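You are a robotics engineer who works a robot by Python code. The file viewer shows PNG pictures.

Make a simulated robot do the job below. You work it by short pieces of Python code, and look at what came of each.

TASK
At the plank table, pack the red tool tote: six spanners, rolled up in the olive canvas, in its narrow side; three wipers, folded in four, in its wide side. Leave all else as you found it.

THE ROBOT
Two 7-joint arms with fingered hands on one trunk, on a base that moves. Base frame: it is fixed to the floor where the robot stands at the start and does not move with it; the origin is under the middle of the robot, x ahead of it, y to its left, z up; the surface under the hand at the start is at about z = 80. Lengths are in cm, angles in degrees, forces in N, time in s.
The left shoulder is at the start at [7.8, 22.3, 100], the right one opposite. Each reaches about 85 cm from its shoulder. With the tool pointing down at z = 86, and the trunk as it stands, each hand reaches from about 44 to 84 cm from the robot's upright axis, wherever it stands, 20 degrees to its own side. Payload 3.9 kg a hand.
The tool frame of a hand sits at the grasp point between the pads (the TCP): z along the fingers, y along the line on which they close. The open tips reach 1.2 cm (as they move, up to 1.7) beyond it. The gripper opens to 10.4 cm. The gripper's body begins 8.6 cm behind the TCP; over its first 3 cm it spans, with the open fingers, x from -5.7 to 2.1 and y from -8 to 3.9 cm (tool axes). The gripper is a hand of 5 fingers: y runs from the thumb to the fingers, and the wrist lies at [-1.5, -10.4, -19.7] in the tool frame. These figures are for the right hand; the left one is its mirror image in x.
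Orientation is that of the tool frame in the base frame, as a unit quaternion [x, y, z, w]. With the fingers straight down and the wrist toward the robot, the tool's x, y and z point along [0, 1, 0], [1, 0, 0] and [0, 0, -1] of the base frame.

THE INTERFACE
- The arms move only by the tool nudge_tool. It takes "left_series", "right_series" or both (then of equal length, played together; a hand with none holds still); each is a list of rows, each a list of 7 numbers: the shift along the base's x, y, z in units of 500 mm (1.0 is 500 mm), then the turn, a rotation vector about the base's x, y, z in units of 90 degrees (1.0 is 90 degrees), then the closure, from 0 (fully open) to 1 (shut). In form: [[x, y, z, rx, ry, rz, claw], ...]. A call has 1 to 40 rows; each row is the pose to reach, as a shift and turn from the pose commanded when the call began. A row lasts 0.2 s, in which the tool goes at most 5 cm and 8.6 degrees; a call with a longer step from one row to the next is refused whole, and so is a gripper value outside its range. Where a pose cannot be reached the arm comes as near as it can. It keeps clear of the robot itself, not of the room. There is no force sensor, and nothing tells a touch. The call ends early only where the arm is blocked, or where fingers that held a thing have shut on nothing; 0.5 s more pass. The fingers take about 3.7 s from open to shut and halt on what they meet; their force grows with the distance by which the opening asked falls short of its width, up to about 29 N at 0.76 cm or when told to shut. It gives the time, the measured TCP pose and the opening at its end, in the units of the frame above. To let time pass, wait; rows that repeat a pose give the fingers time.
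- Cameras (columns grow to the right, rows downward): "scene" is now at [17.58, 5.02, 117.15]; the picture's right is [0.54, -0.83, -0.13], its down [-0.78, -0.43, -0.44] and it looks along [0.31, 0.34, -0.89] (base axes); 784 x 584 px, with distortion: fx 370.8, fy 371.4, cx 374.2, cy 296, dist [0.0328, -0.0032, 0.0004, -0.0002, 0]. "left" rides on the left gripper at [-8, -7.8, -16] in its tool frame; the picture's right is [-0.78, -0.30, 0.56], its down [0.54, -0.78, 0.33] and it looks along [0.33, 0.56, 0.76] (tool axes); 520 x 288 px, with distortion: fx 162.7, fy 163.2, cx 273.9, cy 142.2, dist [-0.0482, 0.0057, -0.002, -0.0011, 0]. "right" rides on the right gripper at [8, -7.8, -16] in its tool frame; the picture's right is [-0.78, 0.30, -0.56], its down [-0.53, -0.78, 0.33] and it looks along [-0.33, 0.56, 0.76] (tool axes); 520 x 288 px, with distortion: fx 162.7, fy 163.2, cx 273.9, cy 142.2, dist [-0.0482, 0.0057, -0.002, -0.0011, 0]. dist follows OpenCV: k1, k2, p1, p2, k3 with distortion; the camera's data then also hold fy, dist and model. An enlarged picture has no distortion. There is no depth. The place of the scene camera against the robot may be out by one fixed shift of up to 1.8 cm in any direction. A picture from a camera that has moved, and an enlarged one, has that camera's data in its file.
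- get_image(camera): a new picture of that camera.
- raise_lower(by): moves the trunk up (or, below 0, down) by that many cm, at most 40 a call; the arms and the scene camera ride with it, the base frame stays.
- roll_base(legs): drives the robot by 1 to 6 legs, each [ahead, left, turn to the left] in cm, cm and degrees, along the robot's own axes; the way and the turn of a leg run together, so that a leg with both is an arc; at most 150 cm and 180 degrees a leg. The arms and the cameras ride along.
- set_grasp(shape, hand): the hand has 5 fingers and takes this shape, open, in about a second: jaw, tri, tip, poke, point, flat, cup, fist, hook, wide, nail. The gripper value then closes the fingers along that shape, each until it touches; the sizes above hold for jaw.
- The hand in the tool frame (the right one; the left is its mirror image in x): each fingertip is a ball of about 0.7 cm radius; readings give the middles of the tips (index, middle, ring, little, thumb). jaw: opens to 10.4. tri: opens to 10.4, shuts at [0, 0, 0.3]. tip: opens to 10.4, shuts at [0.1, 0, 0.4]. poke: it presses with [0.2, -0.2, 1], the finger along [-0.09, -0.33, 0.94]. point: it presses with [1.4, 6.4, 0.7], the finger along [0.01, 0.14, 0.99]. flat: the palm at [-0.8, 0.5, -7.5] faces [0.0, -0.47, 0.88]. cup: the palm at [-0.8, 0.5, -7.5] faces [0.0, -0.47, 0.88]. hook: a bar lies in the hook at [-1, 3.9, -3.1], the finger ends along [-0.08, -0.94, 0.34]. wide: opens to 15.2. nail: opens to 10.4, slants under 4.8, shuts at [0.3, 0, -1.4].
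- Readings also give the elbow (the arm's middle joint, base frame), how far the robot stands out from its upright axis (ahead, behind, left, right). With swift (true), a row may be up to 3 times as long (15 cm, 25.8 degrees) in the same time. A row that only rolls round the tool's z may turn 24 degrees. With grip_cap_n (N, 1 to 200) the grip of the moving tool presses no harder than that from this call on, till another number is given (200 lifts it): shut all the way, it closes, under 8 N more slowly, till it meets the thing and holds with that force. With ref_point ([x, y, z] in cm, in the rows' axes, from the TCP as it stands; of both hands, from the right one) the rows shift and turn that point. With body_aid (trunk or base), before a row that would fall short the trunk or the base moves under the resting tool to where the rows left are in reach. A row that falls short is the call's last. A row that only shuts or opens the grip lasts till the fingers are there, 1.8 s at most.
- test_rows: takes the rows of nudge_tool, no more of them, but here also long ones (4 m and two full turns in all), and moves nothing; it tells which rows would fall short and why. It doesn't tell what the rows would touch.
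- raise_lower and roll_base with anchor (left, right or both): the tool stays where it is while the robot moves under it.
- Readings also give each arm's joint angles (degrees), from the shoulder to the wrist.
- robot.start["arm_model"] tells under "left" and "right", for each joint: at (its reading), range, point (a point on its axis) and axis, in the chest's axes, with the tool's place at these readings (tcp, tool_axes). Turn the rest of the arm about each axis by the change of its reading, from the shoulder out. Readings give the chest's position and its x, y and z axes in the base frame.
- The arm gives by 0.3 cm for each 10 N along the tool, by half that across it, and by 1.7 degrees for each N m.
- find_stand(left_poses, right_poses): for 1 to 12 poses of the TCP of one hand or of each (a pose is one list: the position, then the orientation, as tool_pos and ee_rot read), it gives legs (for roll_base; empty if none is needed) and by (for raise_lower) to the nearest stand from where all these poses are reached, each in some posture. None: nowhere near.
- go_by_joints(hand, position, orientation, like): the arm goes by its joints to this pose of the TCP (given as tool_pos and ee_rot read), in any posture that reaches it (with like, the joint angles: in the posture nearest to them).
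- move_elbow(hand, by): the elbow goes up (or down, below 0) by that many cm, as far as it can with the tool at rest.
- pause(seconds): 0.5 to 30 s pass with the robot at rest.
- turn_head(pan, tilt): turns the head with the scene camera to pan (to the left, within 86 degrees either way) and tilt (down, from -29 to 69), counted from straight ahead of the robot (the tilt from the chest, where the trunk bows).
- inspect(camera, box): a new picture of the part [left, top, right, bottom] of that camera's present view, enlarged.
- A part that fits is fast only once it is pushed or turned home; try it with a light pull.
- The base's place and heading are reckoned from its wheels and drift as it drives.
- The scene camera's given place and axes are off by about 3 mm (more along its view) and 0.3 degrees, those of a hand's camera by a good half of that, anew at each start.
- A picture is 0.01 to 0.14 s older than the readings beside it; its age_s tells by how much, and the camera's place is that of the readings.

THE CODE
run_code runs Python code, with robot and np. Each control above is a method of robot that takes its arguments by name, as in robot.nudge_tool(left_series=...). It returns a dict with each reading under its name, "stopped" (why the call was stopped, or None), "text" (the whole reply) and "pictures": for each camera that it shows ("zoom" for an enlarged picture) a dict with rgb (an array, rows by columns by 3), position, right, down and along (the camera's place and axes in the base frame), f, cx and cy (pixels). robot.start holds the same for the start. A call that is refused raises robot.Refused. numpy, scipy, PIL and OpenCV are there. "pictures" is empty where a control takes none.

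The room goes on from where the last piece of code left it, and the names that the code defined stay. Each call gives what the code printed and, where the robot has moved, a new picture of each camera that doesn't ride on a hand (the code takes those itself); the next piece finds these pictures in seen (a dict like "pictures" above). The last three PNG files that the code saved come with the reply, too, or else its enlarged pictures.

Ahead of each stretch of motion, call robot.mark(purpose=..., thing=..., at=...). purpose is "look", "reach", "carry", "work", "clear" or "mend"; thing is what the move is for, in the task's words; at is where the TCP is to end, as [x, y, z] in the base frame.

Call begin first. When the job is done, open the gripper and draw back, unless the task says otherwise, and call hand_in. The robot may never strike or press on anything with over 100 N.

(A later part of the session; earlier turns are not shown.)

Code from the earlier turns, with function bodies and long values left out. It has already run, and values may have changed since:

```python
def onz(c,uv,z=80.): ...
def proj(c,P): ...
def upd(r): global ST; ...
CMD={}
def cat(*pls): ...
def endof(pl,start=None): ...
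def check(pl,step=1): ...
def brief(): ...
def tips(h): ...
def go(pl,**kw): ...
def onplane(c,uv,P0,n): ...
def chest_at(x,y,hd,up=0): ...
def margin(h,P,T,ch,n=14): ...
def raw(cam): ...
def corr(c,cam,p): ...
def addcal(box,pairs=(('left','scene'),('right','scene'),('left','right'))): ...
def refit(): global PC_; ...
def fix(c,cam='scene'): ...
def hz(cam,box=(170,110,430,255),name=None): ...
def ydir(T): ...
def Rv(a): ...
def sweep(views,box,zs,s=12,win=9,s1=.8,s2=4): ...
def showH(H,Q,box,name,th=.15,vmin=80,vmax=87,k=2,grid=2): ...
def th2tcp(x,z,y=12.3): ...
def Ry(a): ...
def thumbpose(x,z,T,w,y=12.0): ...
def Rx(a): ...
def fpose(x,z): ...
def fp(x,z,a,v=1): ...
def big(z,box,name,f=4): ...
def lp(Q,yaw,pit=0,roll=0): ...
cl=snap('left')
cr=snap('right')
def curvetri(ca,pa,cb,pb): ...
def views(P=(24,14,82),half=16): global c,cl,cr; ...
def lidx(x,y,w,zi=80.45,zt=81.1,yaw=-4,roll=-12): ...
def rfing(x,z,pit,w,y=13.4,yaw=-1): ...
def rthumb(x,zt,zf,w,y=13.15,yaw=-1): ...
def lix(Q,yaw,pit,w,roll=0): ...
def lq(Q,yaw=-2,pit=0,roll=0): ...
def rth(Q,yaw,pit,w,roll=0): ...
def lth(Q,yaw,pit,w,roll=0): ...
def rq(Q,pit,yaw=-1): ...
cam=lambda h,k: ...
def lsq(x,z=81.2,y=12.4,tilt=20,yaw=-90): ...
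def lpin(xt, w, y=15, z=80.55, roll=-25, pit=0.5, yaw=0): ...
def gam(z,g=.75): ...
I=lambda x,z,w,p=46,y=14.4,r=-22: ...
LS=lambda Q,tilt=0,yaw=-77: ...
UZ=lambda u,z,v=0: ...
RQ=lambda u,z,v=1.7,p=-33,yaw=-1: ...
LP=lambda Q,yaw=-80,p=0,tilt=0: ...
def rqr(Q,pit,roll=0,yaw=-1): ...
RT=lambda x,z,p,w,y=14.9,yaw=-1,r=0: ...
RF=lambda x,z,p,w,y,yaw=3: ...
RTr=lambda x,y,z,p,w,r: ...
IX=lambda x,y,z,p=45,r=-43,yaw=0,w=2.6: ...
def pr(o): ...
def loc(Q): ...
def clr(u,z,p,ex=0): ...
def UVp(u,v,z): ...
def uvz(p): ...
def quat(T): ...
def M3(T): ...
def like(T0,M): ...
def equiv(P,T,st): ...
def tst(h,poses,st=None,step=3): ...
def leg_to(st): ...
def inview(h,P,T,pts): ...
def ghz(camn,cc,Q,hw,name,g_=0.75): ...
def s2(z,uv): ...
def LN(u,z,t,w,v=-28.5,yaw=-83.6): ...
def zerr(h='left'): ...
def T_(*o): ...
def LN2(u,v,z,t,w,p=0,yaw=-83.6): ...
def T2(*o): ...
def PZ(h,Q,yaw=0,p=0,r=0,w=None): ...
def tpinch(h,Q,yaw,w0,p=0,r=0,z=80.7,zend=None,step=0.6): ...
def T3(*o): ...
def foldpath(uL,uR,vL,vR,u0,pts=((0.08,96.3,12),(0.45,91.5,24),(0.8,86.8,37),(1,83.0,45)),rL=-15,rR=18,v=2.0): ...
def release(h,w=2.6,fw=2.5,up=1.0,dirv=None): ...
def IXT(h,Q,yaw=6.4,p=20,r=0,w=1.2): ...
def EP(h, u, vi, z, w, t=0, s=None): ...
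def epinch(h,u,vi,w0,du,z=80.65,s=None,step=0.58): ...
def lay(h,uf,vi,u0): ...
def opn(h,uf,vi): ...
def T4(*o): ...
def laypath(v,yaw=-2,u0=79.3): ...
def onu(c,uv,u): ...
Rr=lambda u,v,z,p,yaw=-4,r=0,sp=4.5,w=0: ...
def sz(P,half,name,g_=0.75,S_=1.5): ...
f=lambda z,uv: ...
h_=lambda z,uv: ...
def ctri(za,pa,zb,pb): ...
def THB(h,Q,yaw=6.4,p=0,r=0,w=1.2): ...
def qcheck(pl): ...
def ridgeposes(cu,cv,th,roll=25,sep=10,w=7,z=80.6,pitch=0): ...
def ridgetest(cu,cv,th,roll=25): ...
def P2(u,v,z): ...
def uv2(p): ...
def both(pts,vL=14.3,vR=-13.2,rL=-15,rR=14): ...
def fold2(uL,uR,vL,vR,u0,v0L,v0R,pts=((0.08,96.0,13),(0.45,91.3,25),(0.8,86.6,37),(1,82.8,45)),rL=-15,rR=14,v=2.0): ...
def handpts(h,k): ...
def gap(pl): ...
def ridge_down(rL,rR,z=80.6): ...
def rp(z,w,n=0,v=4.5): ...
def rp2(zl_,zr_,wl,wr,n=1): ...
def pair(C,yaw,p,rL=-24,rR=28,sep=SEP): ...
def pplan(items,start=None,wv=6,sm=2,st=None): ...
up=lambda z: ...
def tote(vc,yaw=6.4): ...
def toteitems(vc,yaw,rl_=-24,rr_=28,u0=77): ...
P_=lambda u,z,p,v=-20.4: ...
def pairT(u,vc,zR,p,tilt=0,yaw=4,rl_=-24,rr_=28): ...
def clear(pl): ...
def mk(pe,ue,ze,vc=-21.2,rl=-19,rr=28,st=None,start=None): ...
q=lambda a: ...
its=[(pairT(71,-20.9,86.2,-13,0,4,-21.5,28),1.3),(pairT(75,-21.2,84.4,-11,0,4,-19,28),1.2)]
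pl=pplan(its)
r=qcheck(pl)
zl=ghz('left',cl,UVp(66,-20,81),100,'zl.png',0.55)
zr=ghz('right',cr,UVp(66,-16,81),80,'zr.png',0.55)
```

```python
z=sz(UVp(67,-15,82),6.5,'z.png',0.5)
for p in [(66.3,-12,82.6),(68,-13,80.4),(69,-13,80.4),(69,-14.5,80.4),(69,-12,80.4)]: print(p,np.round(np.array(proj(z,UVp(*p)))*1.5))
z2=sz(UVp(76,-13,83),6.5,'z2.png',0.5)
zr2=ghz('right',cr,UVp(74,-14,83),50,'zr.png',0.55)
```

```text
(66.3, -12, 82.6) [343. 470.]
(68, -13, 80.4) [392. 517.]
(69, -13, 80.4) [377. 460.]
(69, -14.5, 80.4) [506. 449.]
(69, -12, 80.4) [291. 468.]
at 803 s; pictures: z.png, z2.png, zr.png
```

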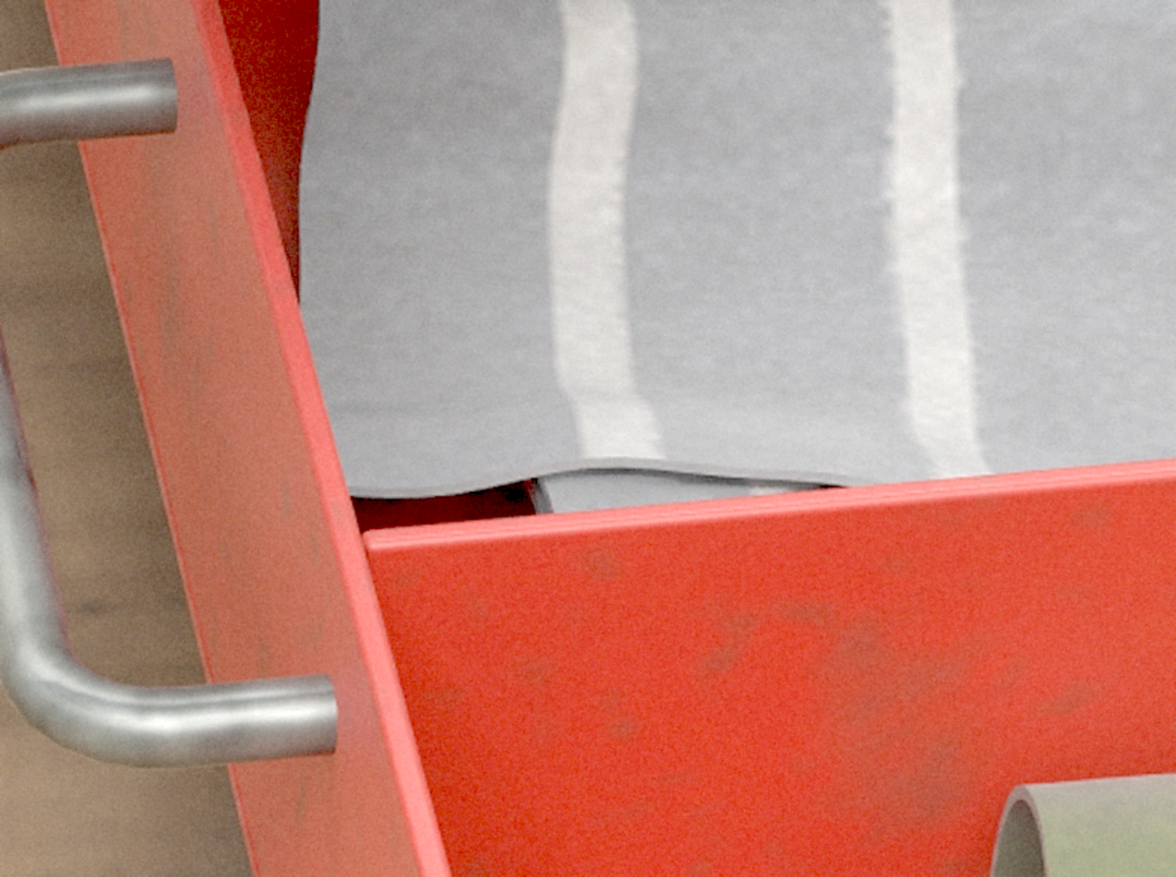

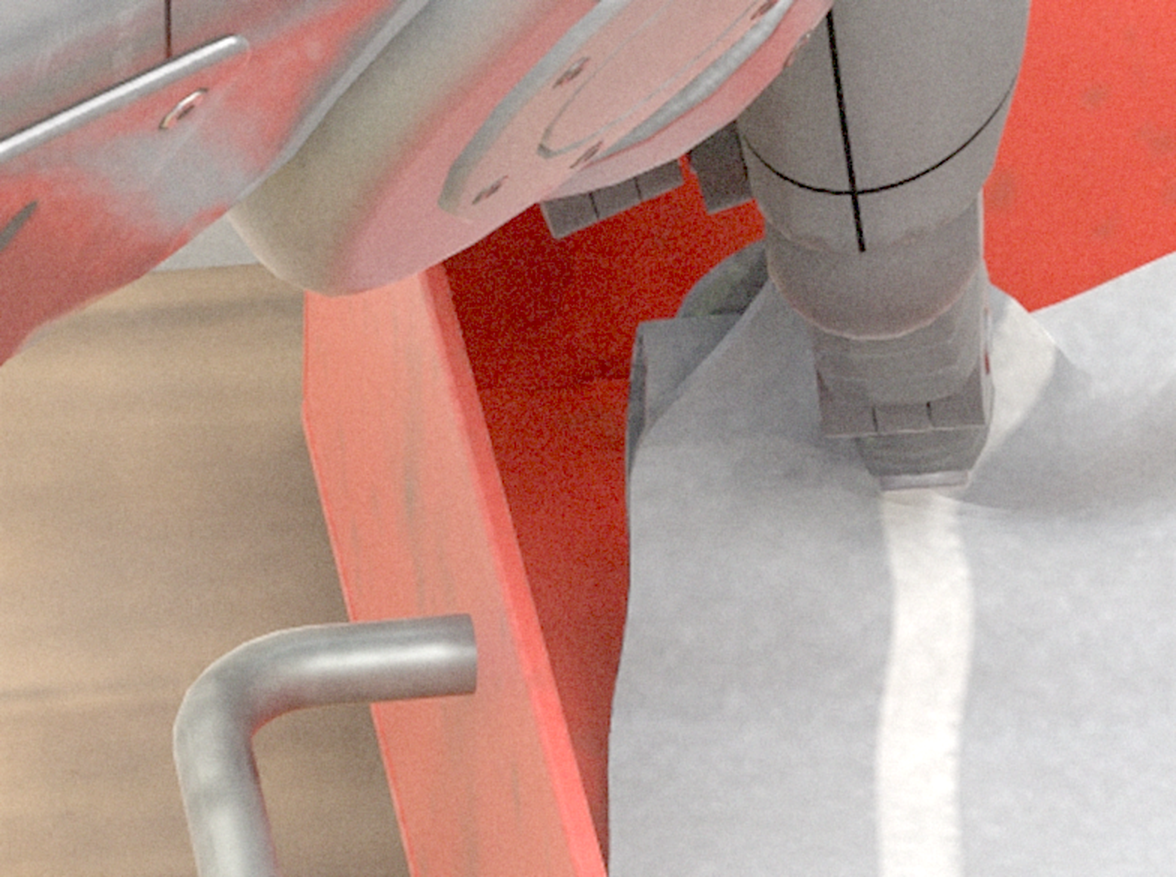

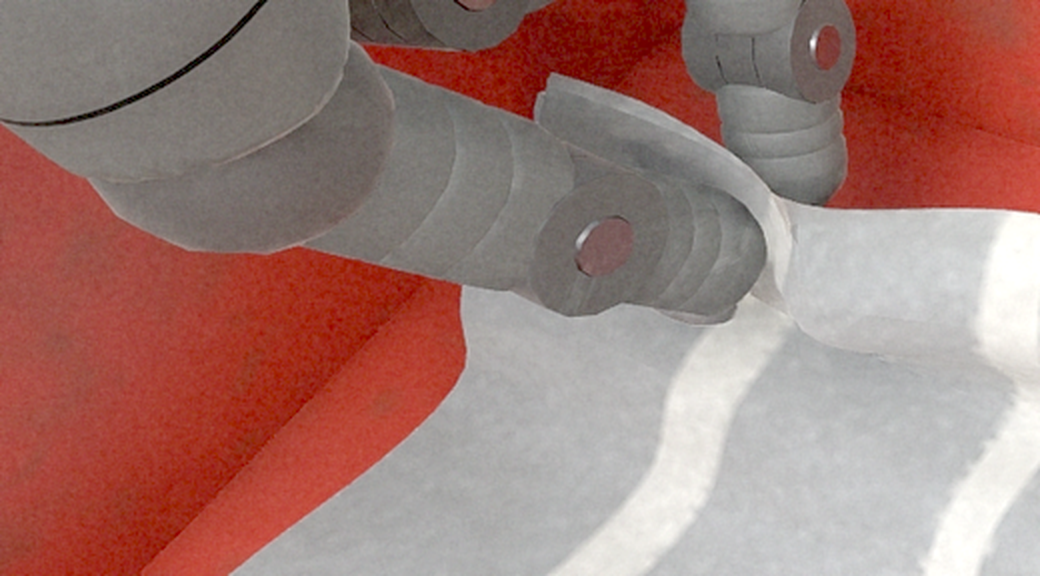

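```python
its=[(pairT(73,-21.2,89,-14,0.2,4,-21,28),2.2),(pairT(68,-21.2,97,-18,0.5),3),(pairT(62.5,-21.3,103,-20,0.8),3),(pairT(57,-21.3,102.6,-20,0.8),2.2),(pairT(55.5,-21.3,100,-18,0.8),1.5)]
pl=pplan(its); r=qcheck(pl); print(r,min(gap(pl)),clear(pl))
s1=endof(pl)
its2=[(pairT(58,-21.3,97.8,-15,0.8),1.5),(pairT(62,-21.3,95.3,-12,0.6),1.8),(pairT(66,-21.2,91,-10,0.3),1.8),(pairT(69.5,-21.2,86.8,-10,0.1,4,-21,28),1.8),(pairT(72,-21.2,84.6,-11,0,4,-19,28),1.5),(pairT(75,-21.2,84.4,-11,0,4,-19,28),1.2)]
pl2=pplan(its2,start=s1); r2=qcheck(cat(pl,pl2)); print(r2,min(gap(pl2)),clear(pl2))
if r=='OK':
    robot.mark(purpose='mend',thing='grey wiper',at=[float(x) for x in pl['right'][-1][0]])
    go(pl); views(); z=sz(UVp(56,-21,92),15,'z.png',0.65)
```

```text
row 10: joint 3, 5 at its end (1 is at the shoulder) short by 1.3 cm and 1.0 degrees 1.8 {'lleft': 1.2, 'lfar': 3.2, 'rfar': 3.5}
row 10: joint 3, 5 at its end (1 is at the shoulder) short by 1.3 cm and 1.0 degrees 1.8 {'lleft': 0.7, 'ldiv': 4.8, 'lfar': 2.7, 'lwall': 4.8, 'rdiv': 4.2, 'rfar': 3.1}
at 803 s; pictures: scene
```

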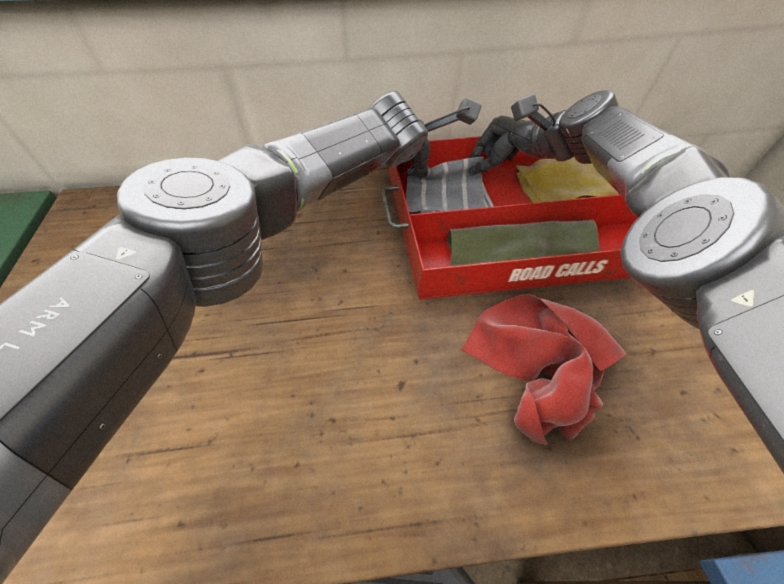

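```python
its=[(pairT(73,-21.2,89,-17,0.2,4,-21,28),2.2),(pairT(68,-21.2,97,-25,0.5),3),(pairT(62.5,-21.3,103,-28,0.8),3),(pairT(57,-21.3,102.6,-27,0.8),2.2),(pairT(55.5,-21.3,100,-24,0.8),1.5)]
pl=pplan(its); r=qcheck(pl); print(r,min(gap(pl)),clear(pl))
s1=endof(pl)
its2=[(pairT(58,-21.3,97.8,-21,0.8),1.5),(pairT(62,-21.3,95.3,-19,0.6),1.8),(pairT(66,-21.2,91,-16,0.3),1.8),(pairT(69.5,-21.2,86.8,-13,0.1,4,-21,28),1.8),(pairT(72,-21.2,84.6,-11,0,4,-19,28),1.5),(pairT(75,-21.2,84.4,-11,0,4,-19,28),1.2)]
pl2=pplan(its2,start=s1); r2=qcheck(cat(pl,pl2)); print(r2,min(gap(pl2)),clear(pl2))
if r=='OK':
    robot.mark(purpose='mend',thing='grey wiper',at=[float(x) for x in pl['right'][-1][0]])
    go(pl); views(); z=sz(UVp(56,-21,92),15,'z.png',0.65)
```

```text
OK 1.8 {'lleft': 1.2, 'lfar': 3.2, 'rfar': 3.5}
OK 1.8 {'lleft': 0.7, 'ldiv': 4.5, 'lfar': 2.7, 'lwall': 4.8, 'rdiv': 4.0, 'rfar': 3.1}
t 806.6 rows 15 wall 27
at 807 s; pictures: scene, h.png, z.png
```

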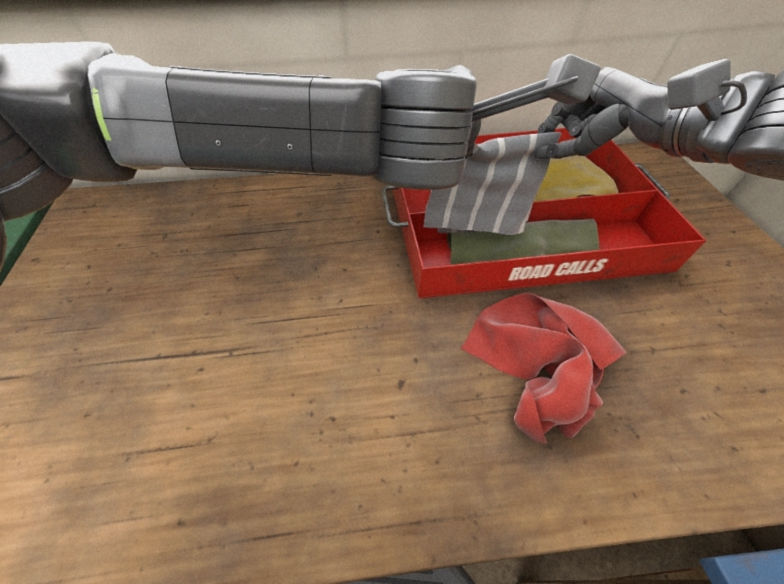

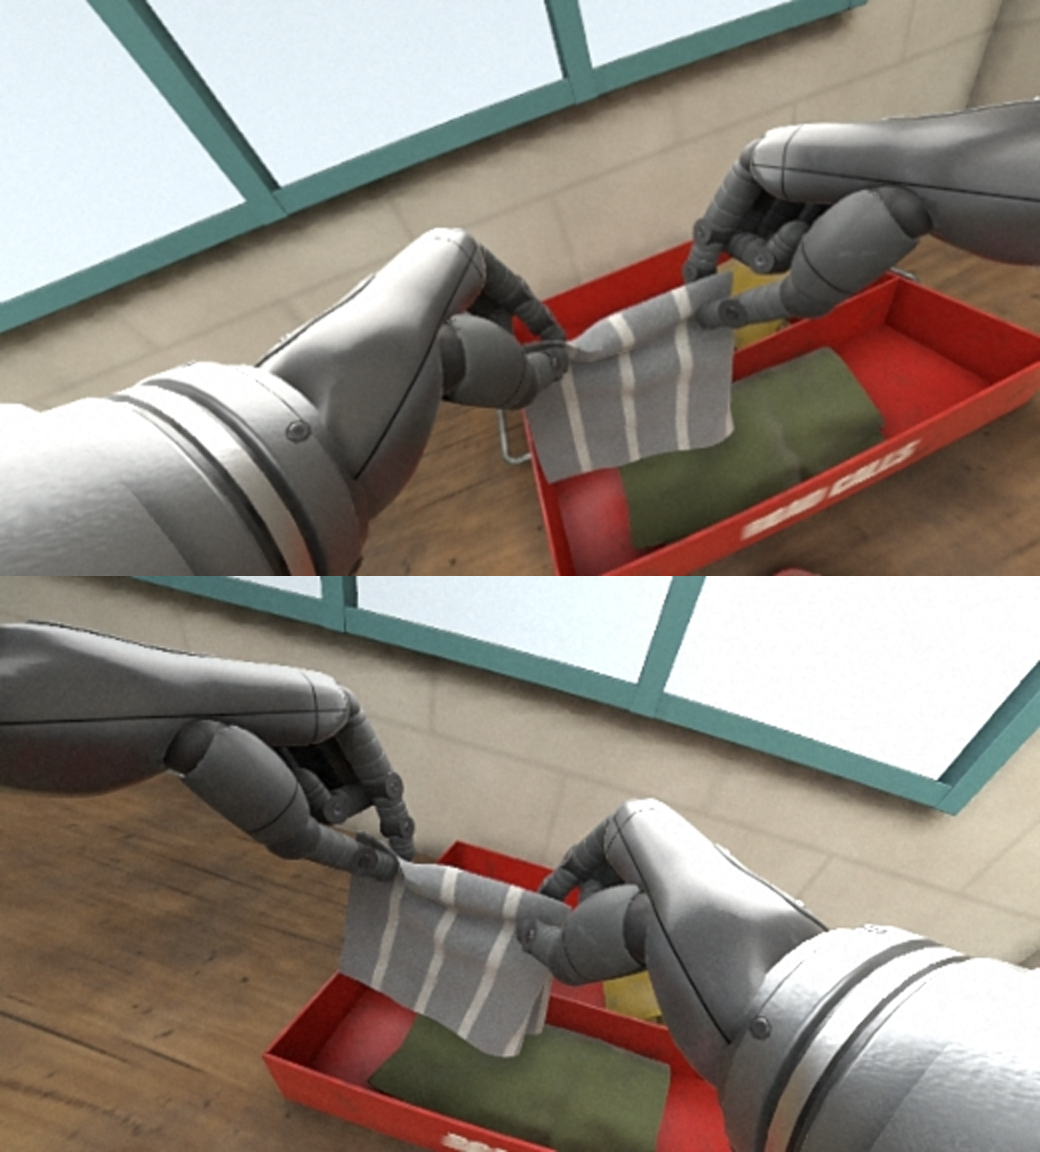

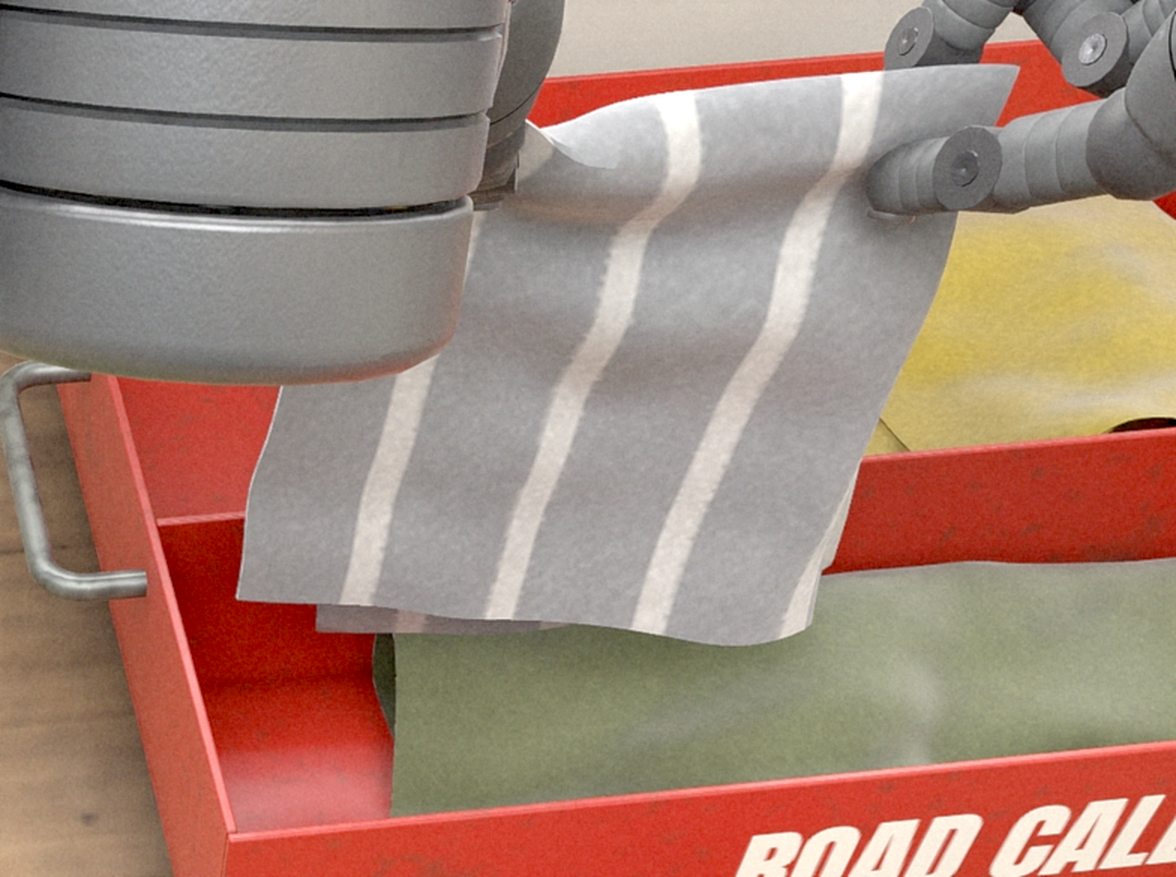

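```python
zr=ghz('right',cr,UVp(56,-21,88),75,'zr.png',0.6)
zl=ghz('left',cl,UVp(56,-21,88),75,'zl.png',0.6)
print(T3((cl,(548/2,483/2)),(cr,(339/2,(969-576)/2)),f(z,(236,599))))
print(T3((cr,(543/2,(1033-576)/2)),f(z,(835,568))))
print(T3((cr,(520/2,(1053-576)/2)),f(z,(810,628))))
```

```text
([54.69, -11.89, 88.92], [0.12, 0.13, 0.05])
([56.51, -29.28, 86.36], [0.05, 0.05])
([54.28, -27.74, 86.36], [0.04, 0.04])
at 808 s; pictures: zr.png, zl.png
```

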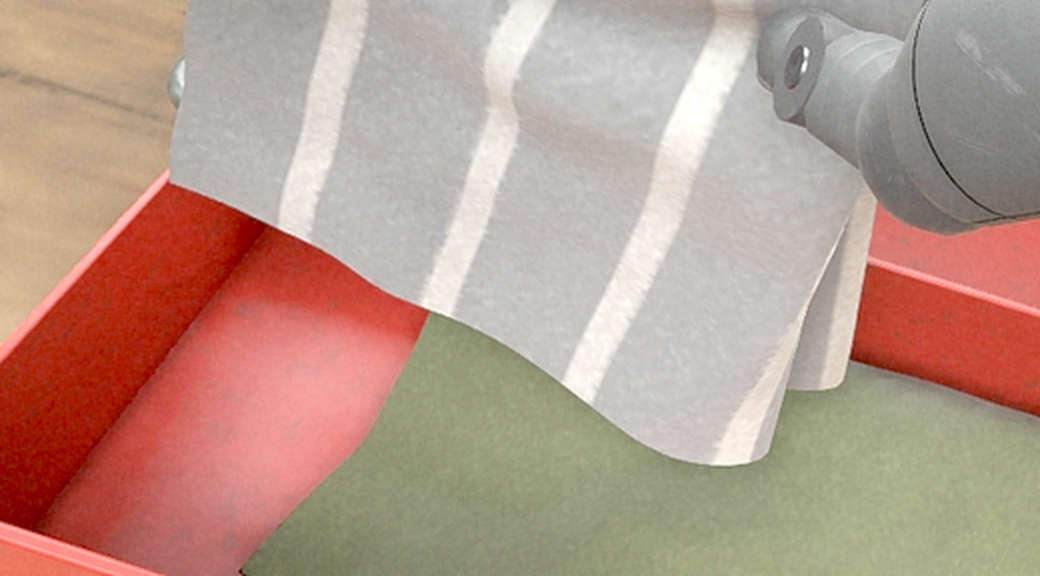

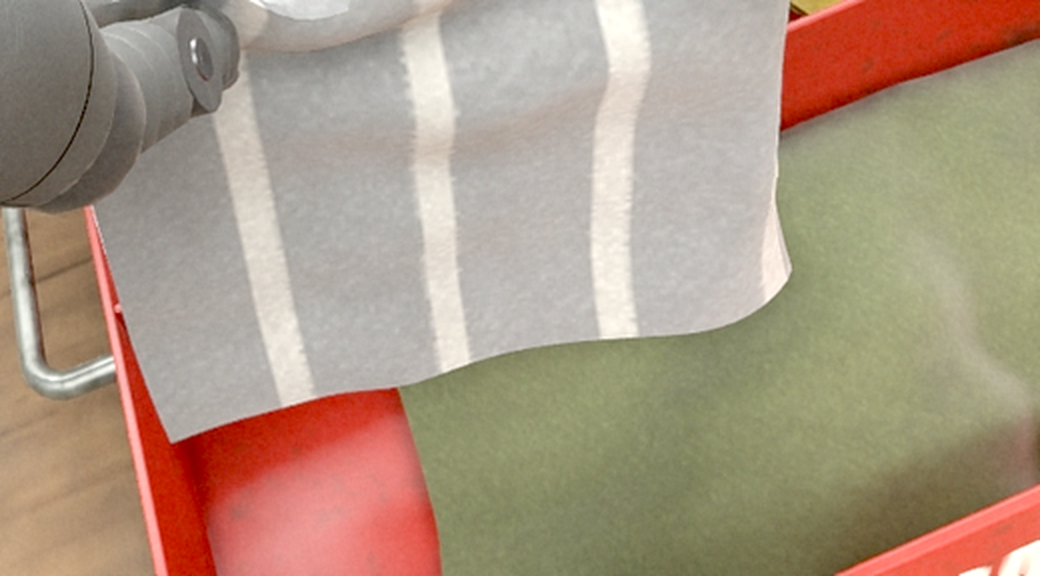

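```python
its2=[(pairT(55.7,-21.3,97.6,-21,0.2),1.5),(pairT(58,-21.3,96,-20,0),1.5),(pairT(61.5,-21.3,94.2,-19,0),1.7),(pairT(65.5,-21.2,90.3,-16,0),1.7),(pairT(68.5,-21.2,87.3,-13,0,4,-21,28),1.7)]
pl=pplan(its2); r=qcheck(pl); print(r,min(gap(pl)),clear(pl))
if r=='OK':
    robot.mark(purpose='carry',thing='grey wiper',at=[float(x) for x in pl['right'][-1][0]])
    go(pl); views(); z=sz(UVp(63,-21,86),13,'z.png',0.65)
```

```text
OK 2.4 {'lleft': 3.4, 'ldiv': 3.8, 'rdiv': 3.4}
t 811.7 rows 15 wall 53
at 812 s; pictures: scene, h.png, z.png
```

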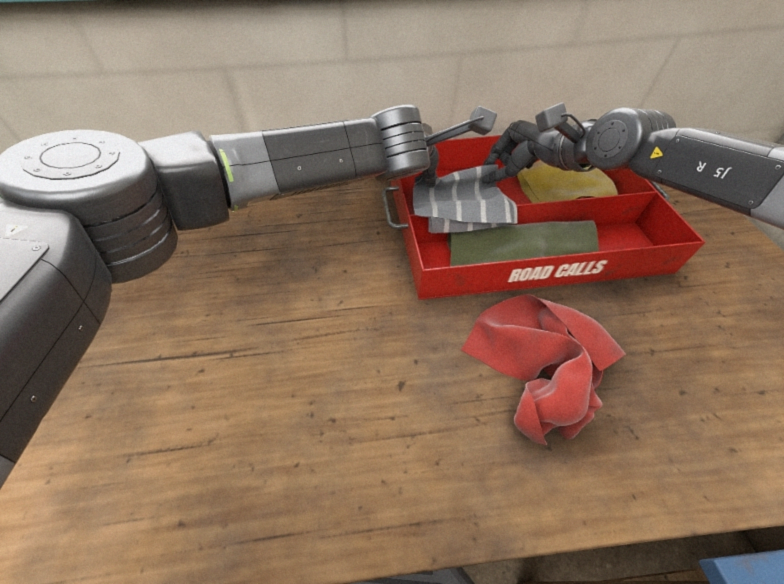

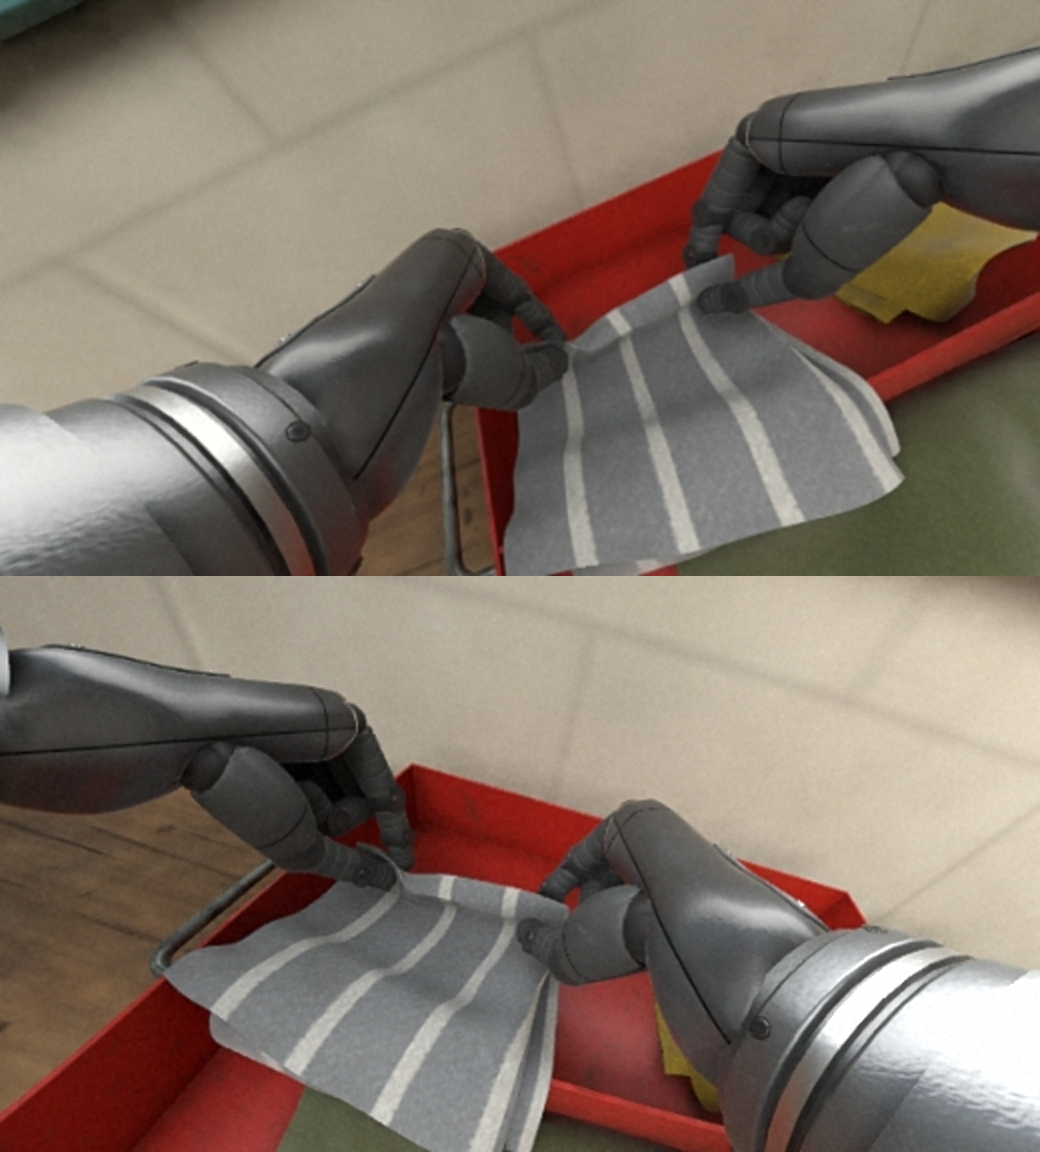

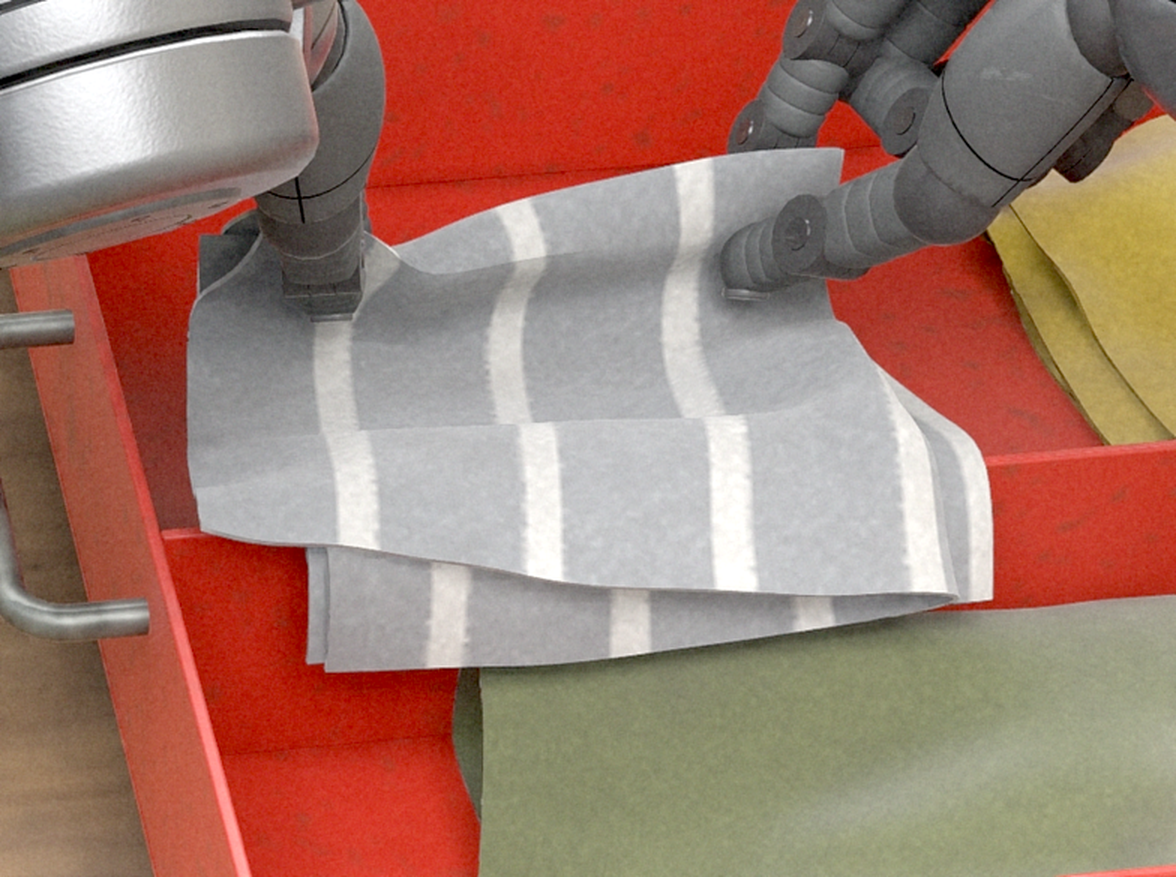

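```python
z=sz(UVp(62,-13,86.5),5.5,'z.png',0.55)
zr=ghz('right',cr,UVp(61,-13,86.5),55,'zr.png',0.55)
zl=ghz('left',cl,UVp(62,-13,86.5),70,'zl.png',0.55)
```

```text
at 812 s; pictures: z.png, zr.png, zl.png
```

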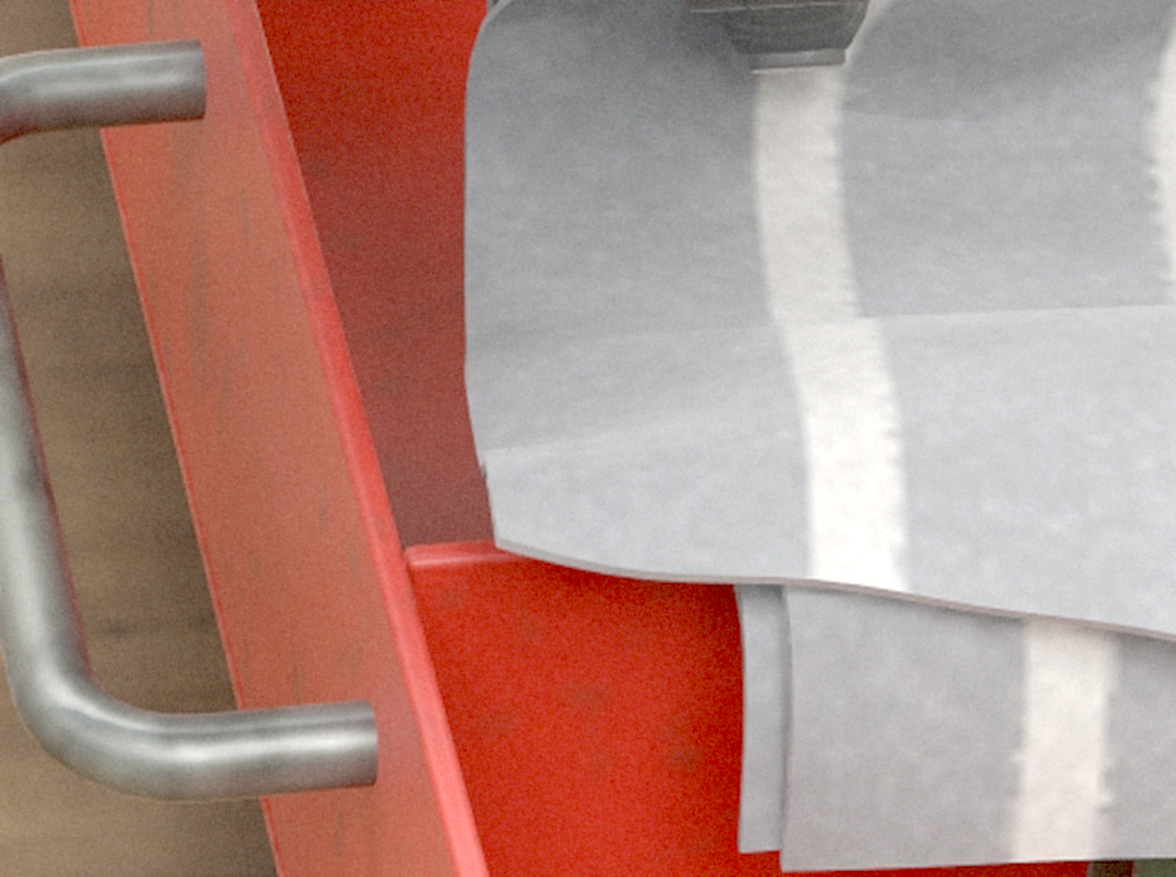

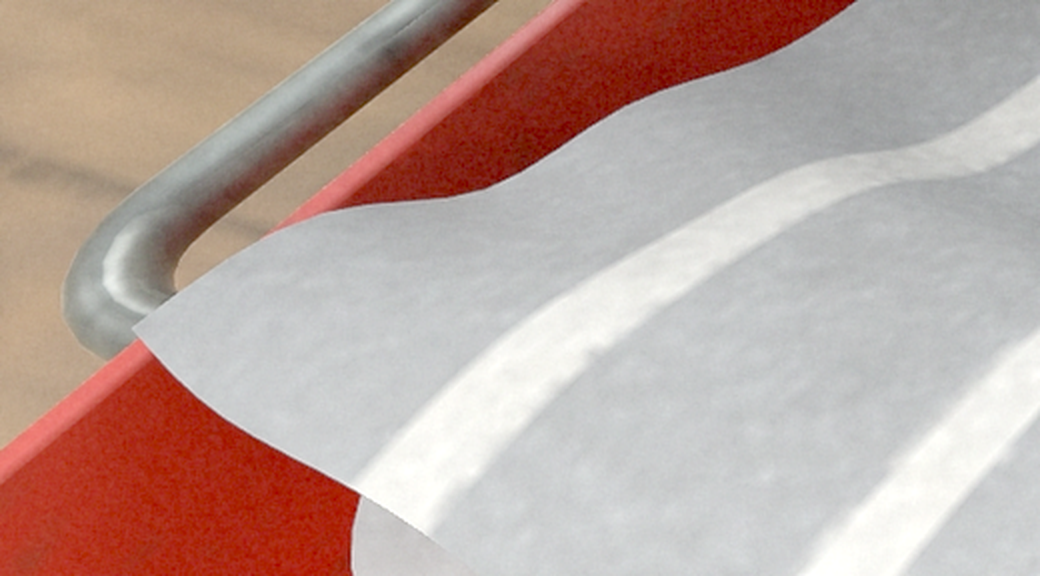

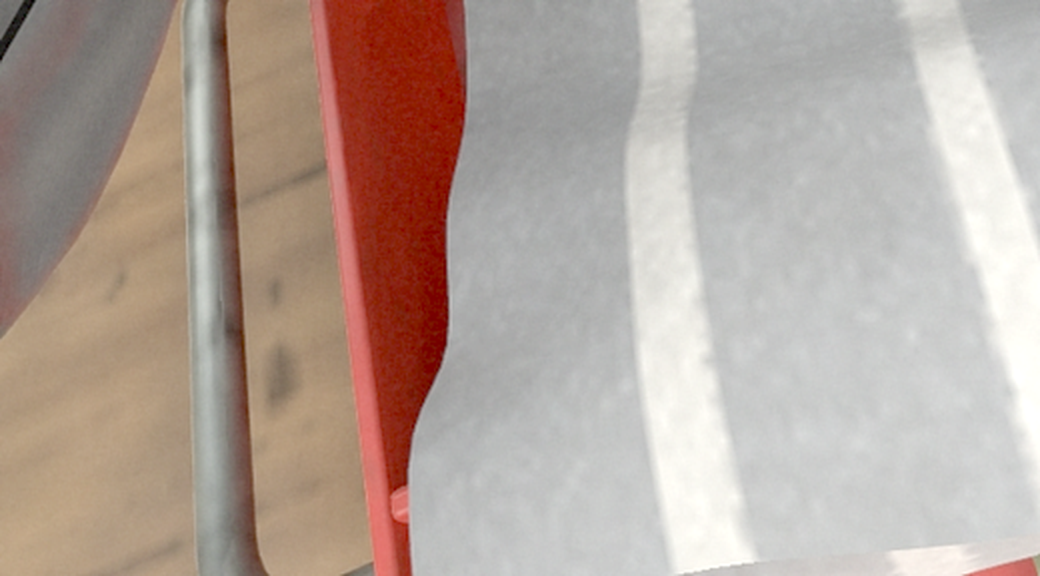

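```python
its2=[(pairT(71.5,-21.2,85.2,-12,0,4,-19.5,28),1.3),(pairT(73.5,-21.2,84.4,-11,0,4,-19,28),1.2),(pairT(75.2,-21.2,84.3,-11,0,4,-19,28),1.0)]
pl=pplan(its2); r=qcheck(pl); print(r,min(gap(pl)),clear(pl))
if r=='OK':
    robot.mark(purpose='carry',thing='grey wiper',at=[float(x) for x in pl['right'][-1][0]])
    go(pl); views(); z=sz(UVp(68,-21,84),13,'z.png',0.65)
```

```text
row 4: joint 7 at its end (1 is at the shoulder) short by 0.4 cm and 0.0 degrees 1.8 {'lleft': 0.6, 'ldiv': 4.3, 'lfar': 2.5, 'lwall': 4.6, 'rdiv': 3.8, 'rfar': 2.9}
at 812 s; pictures: scene
```

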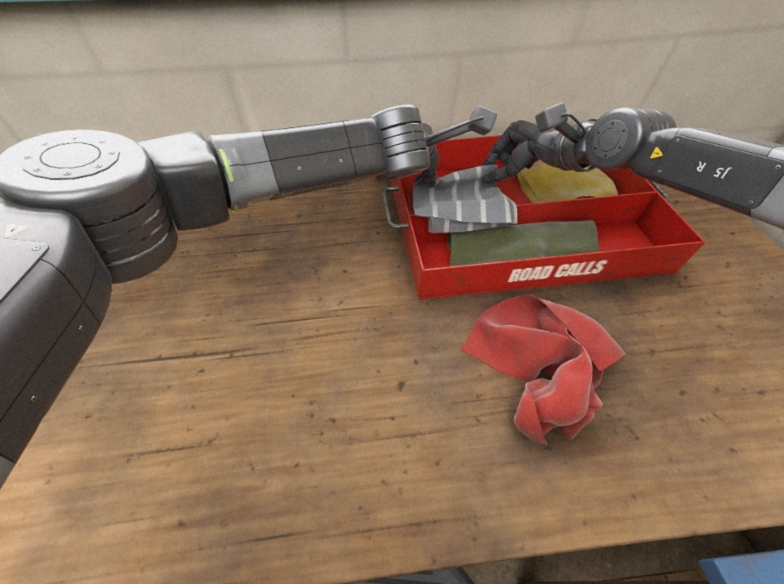

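```python
brief()
t=check(pl)
for pe in(-11,-15,-19):
  for rl in(-19,-22):
    for rr in (28,24):
      its2=[(pairT(71.5,-21.3,85.3,(pe-13)/2,0,4,rl-0.5,(rr+28)/2),1.3),(pairT(73.5,-21.3,84.6,pe,0,4,rl,rr),1.2),(pairT(75.2,-21.3,84.5,pe,0,4,rl,rr),1.0)]
      pl=pplan(its2); print(pe,rl,rr,qcheck(pl),min(gap(pl)),clear(pl)['lleft'])
```

```text
left [70.0, -8.66, 87.49] ypr [  4.04 -12.89 -20.88] w 0.03 q [93.5, 7.9, -97.5, 63.8, 42.5, -48.4, 91.6] elb [38.4, 23.9, 107.2] err [-0.03 -0.03 -0.13]
right [70.5, -18.25, 87.52] ypr [  3.69 -13.22  27.86] w 0.68 q [95.1, 34.4, -102.6, 62.9, -70.3, 21.5, -164.2] elb [29.1, -39.7, 108.1] err [-0.21  0.04 -0.08]
rows 9 step 1 | right hand would fall short: row 4, 5, 6, 7, 8, 9 (row 4: joint 7 at its end (1 is at the shoulder); short by 0.4 cm and 0.0 degrees; the last pose is in reach with the trunk moved by -10.0 cm; with body_aid the robot looks for a place from which the rows are in reach)
-11 -19 28 row 4: joint 7 at its end (1 is at the shoulder) short by 0.4 cm and 0.0 degrees 1.8 0.8
-11 -19 24 row 5: joint 7 at its end (1 is at the shoulder) short by 0.5 cm and 0.0 degrees 0.5 0.8
-11 -22 28 row 4: joint 7 at its end (1 is at the shoulder) short by 0.4 cm and 0.0 degrees 2.4 0.5
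-11 -22 24 row 5: joint 7 at its end (1 is at the shoulder) short by 0.5 cm and 0.0 degrees 1.4 0.5
-15 -19 28 row 4: joint 7 at its end (1 is at the shoulder) short by 0.4 cm and 0.0 degrees 1.8 0.9
-15 -19 24 row 6: joint 7 at its end (1 is at the shoulder) short by 1.1 cm and 1.0 degrees 0.5 0.9
-15 -22 28 row 4: joint 7 at its end (1 is at the shoulder) short by 0.4 cm and 0.0 degrees 2.4 0.6
-15 -22 24 row 6: joint 7 at its end (1 is at the shoulder) short by 1.1 cm and 1.0 degrees 1.4 0.6
-19 -19 28 row 4: joint 7 at its end (1 is at the shoulder) short by 0.4 cm and 0.0 degrees 1.8 0.9
-19 -19 24 row 7: joint 7 at its end (1 is at the shoulder) short by 1.2 cm and 1.0 degrees 0.5 0.9
-19 -22 28 row 4: joint 7 at its end (1 is at the shoulder) short by 0.4 cm and 0.0 degrees 2.4 0.6
-19 -22 24 row 7: joint 7 at its end (1 is at the shoulder) short by 1.2 cm and 1.0 degrees 1.4 0.6
at 812 s; pictures: scene
```

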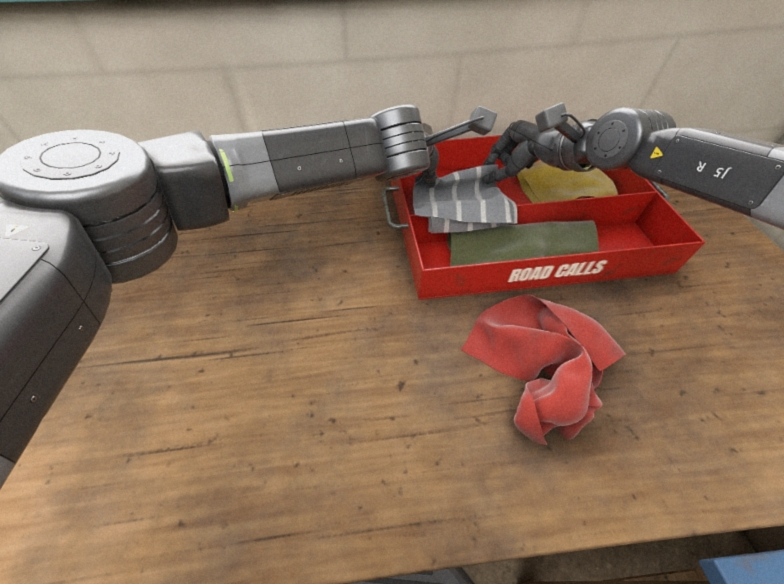

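```python
robot.mark(purpose='carry',thing='grey wiper',at=[float(x) for x in CMD['right'][0]])
r=upd(robot.move_elbow(hand='right',by=8)); print(r['stopped']); brief()
its2=[(pairT(71.5,-21.2,85.2,-12,0,4,-19.5,28),1.3),(pairT(73.5,-21.2,84.4,-11,0,4,-19,28),1.2),(pairT(75.2,-21.2,84.3,-11,0,4,-19,28),1.0)]
pl=pplan(its2); r=qcheck(pl); print(r,min(gap(pl)),clear(pl))
```

```text
None
left [70.0, -8.66, 87.54] ypr [  4.   -13.07 -20.9 ] w 0.03 q [94.5, 7.9, -98.9, 64.1, 43.1, -47.9, 92.6] elb [38.5, 23.9, 107.6] err [-0.03 -0.03 -0.08]
right [70.53, -18.18, 87.58] ypr [  4.11 -13.17  27.99] w 0.68 q [99.2, 33.4, -110.7, 62.7, -58.5, 18.4, -170.7] elb [29.4, -39.2, 109.7] err [-0.18  0.11 -0.02]
row 4: joint 7 at its end (1 is at the shoulder) short by 0.4 cm and 0.0 degrees 1.8 {'lleft': 0.6, 'ldiv': 4.3, 'lfar': 2.5, 'lwall': 4.6, 'rdiv': 3.8, 'rfar': 2.9}
at 813 s; pictures: scene
```

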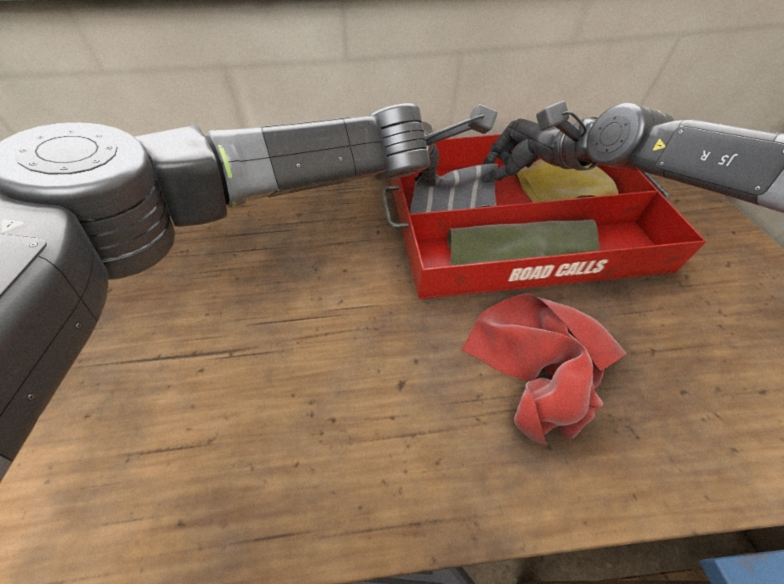

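```python
views(); z=sz(UVp(68,-21,84),13,'z.png',0.65)
print([ (j['at'],j['range']) for j in robot.start['arm_model']['right']['joints']] if 'joints' in robot.start['arm_model']['right'] else robot.start['arm_model']['right'])
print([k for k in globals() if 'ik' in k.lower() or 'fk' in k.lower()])
```

```text
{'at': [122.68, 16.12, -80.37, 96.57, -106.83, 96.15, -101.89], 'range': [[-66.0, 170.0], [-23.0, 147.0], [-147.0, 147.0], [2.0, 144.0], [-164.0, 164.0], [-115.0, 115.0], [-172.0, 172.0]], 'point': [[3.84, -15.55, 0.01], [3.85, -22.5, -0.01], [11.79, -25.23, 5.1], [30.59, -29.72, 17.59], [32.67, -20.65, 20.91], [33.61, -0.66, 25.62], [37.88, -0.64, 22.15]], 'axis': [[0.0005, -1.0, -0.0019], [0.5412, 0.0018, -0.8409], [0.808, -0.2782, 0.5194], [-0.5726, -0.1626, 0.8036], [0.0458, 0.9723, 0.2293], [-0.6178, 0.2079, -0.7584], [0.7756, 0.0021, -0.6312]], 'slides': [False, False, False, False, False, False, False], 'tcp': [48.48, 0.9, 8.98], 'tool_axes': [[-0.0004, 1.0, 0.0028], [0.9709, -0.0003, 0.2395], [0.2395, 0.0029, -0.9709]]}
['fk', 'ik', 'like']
at 813 s; pictures: h.png, z.png
```

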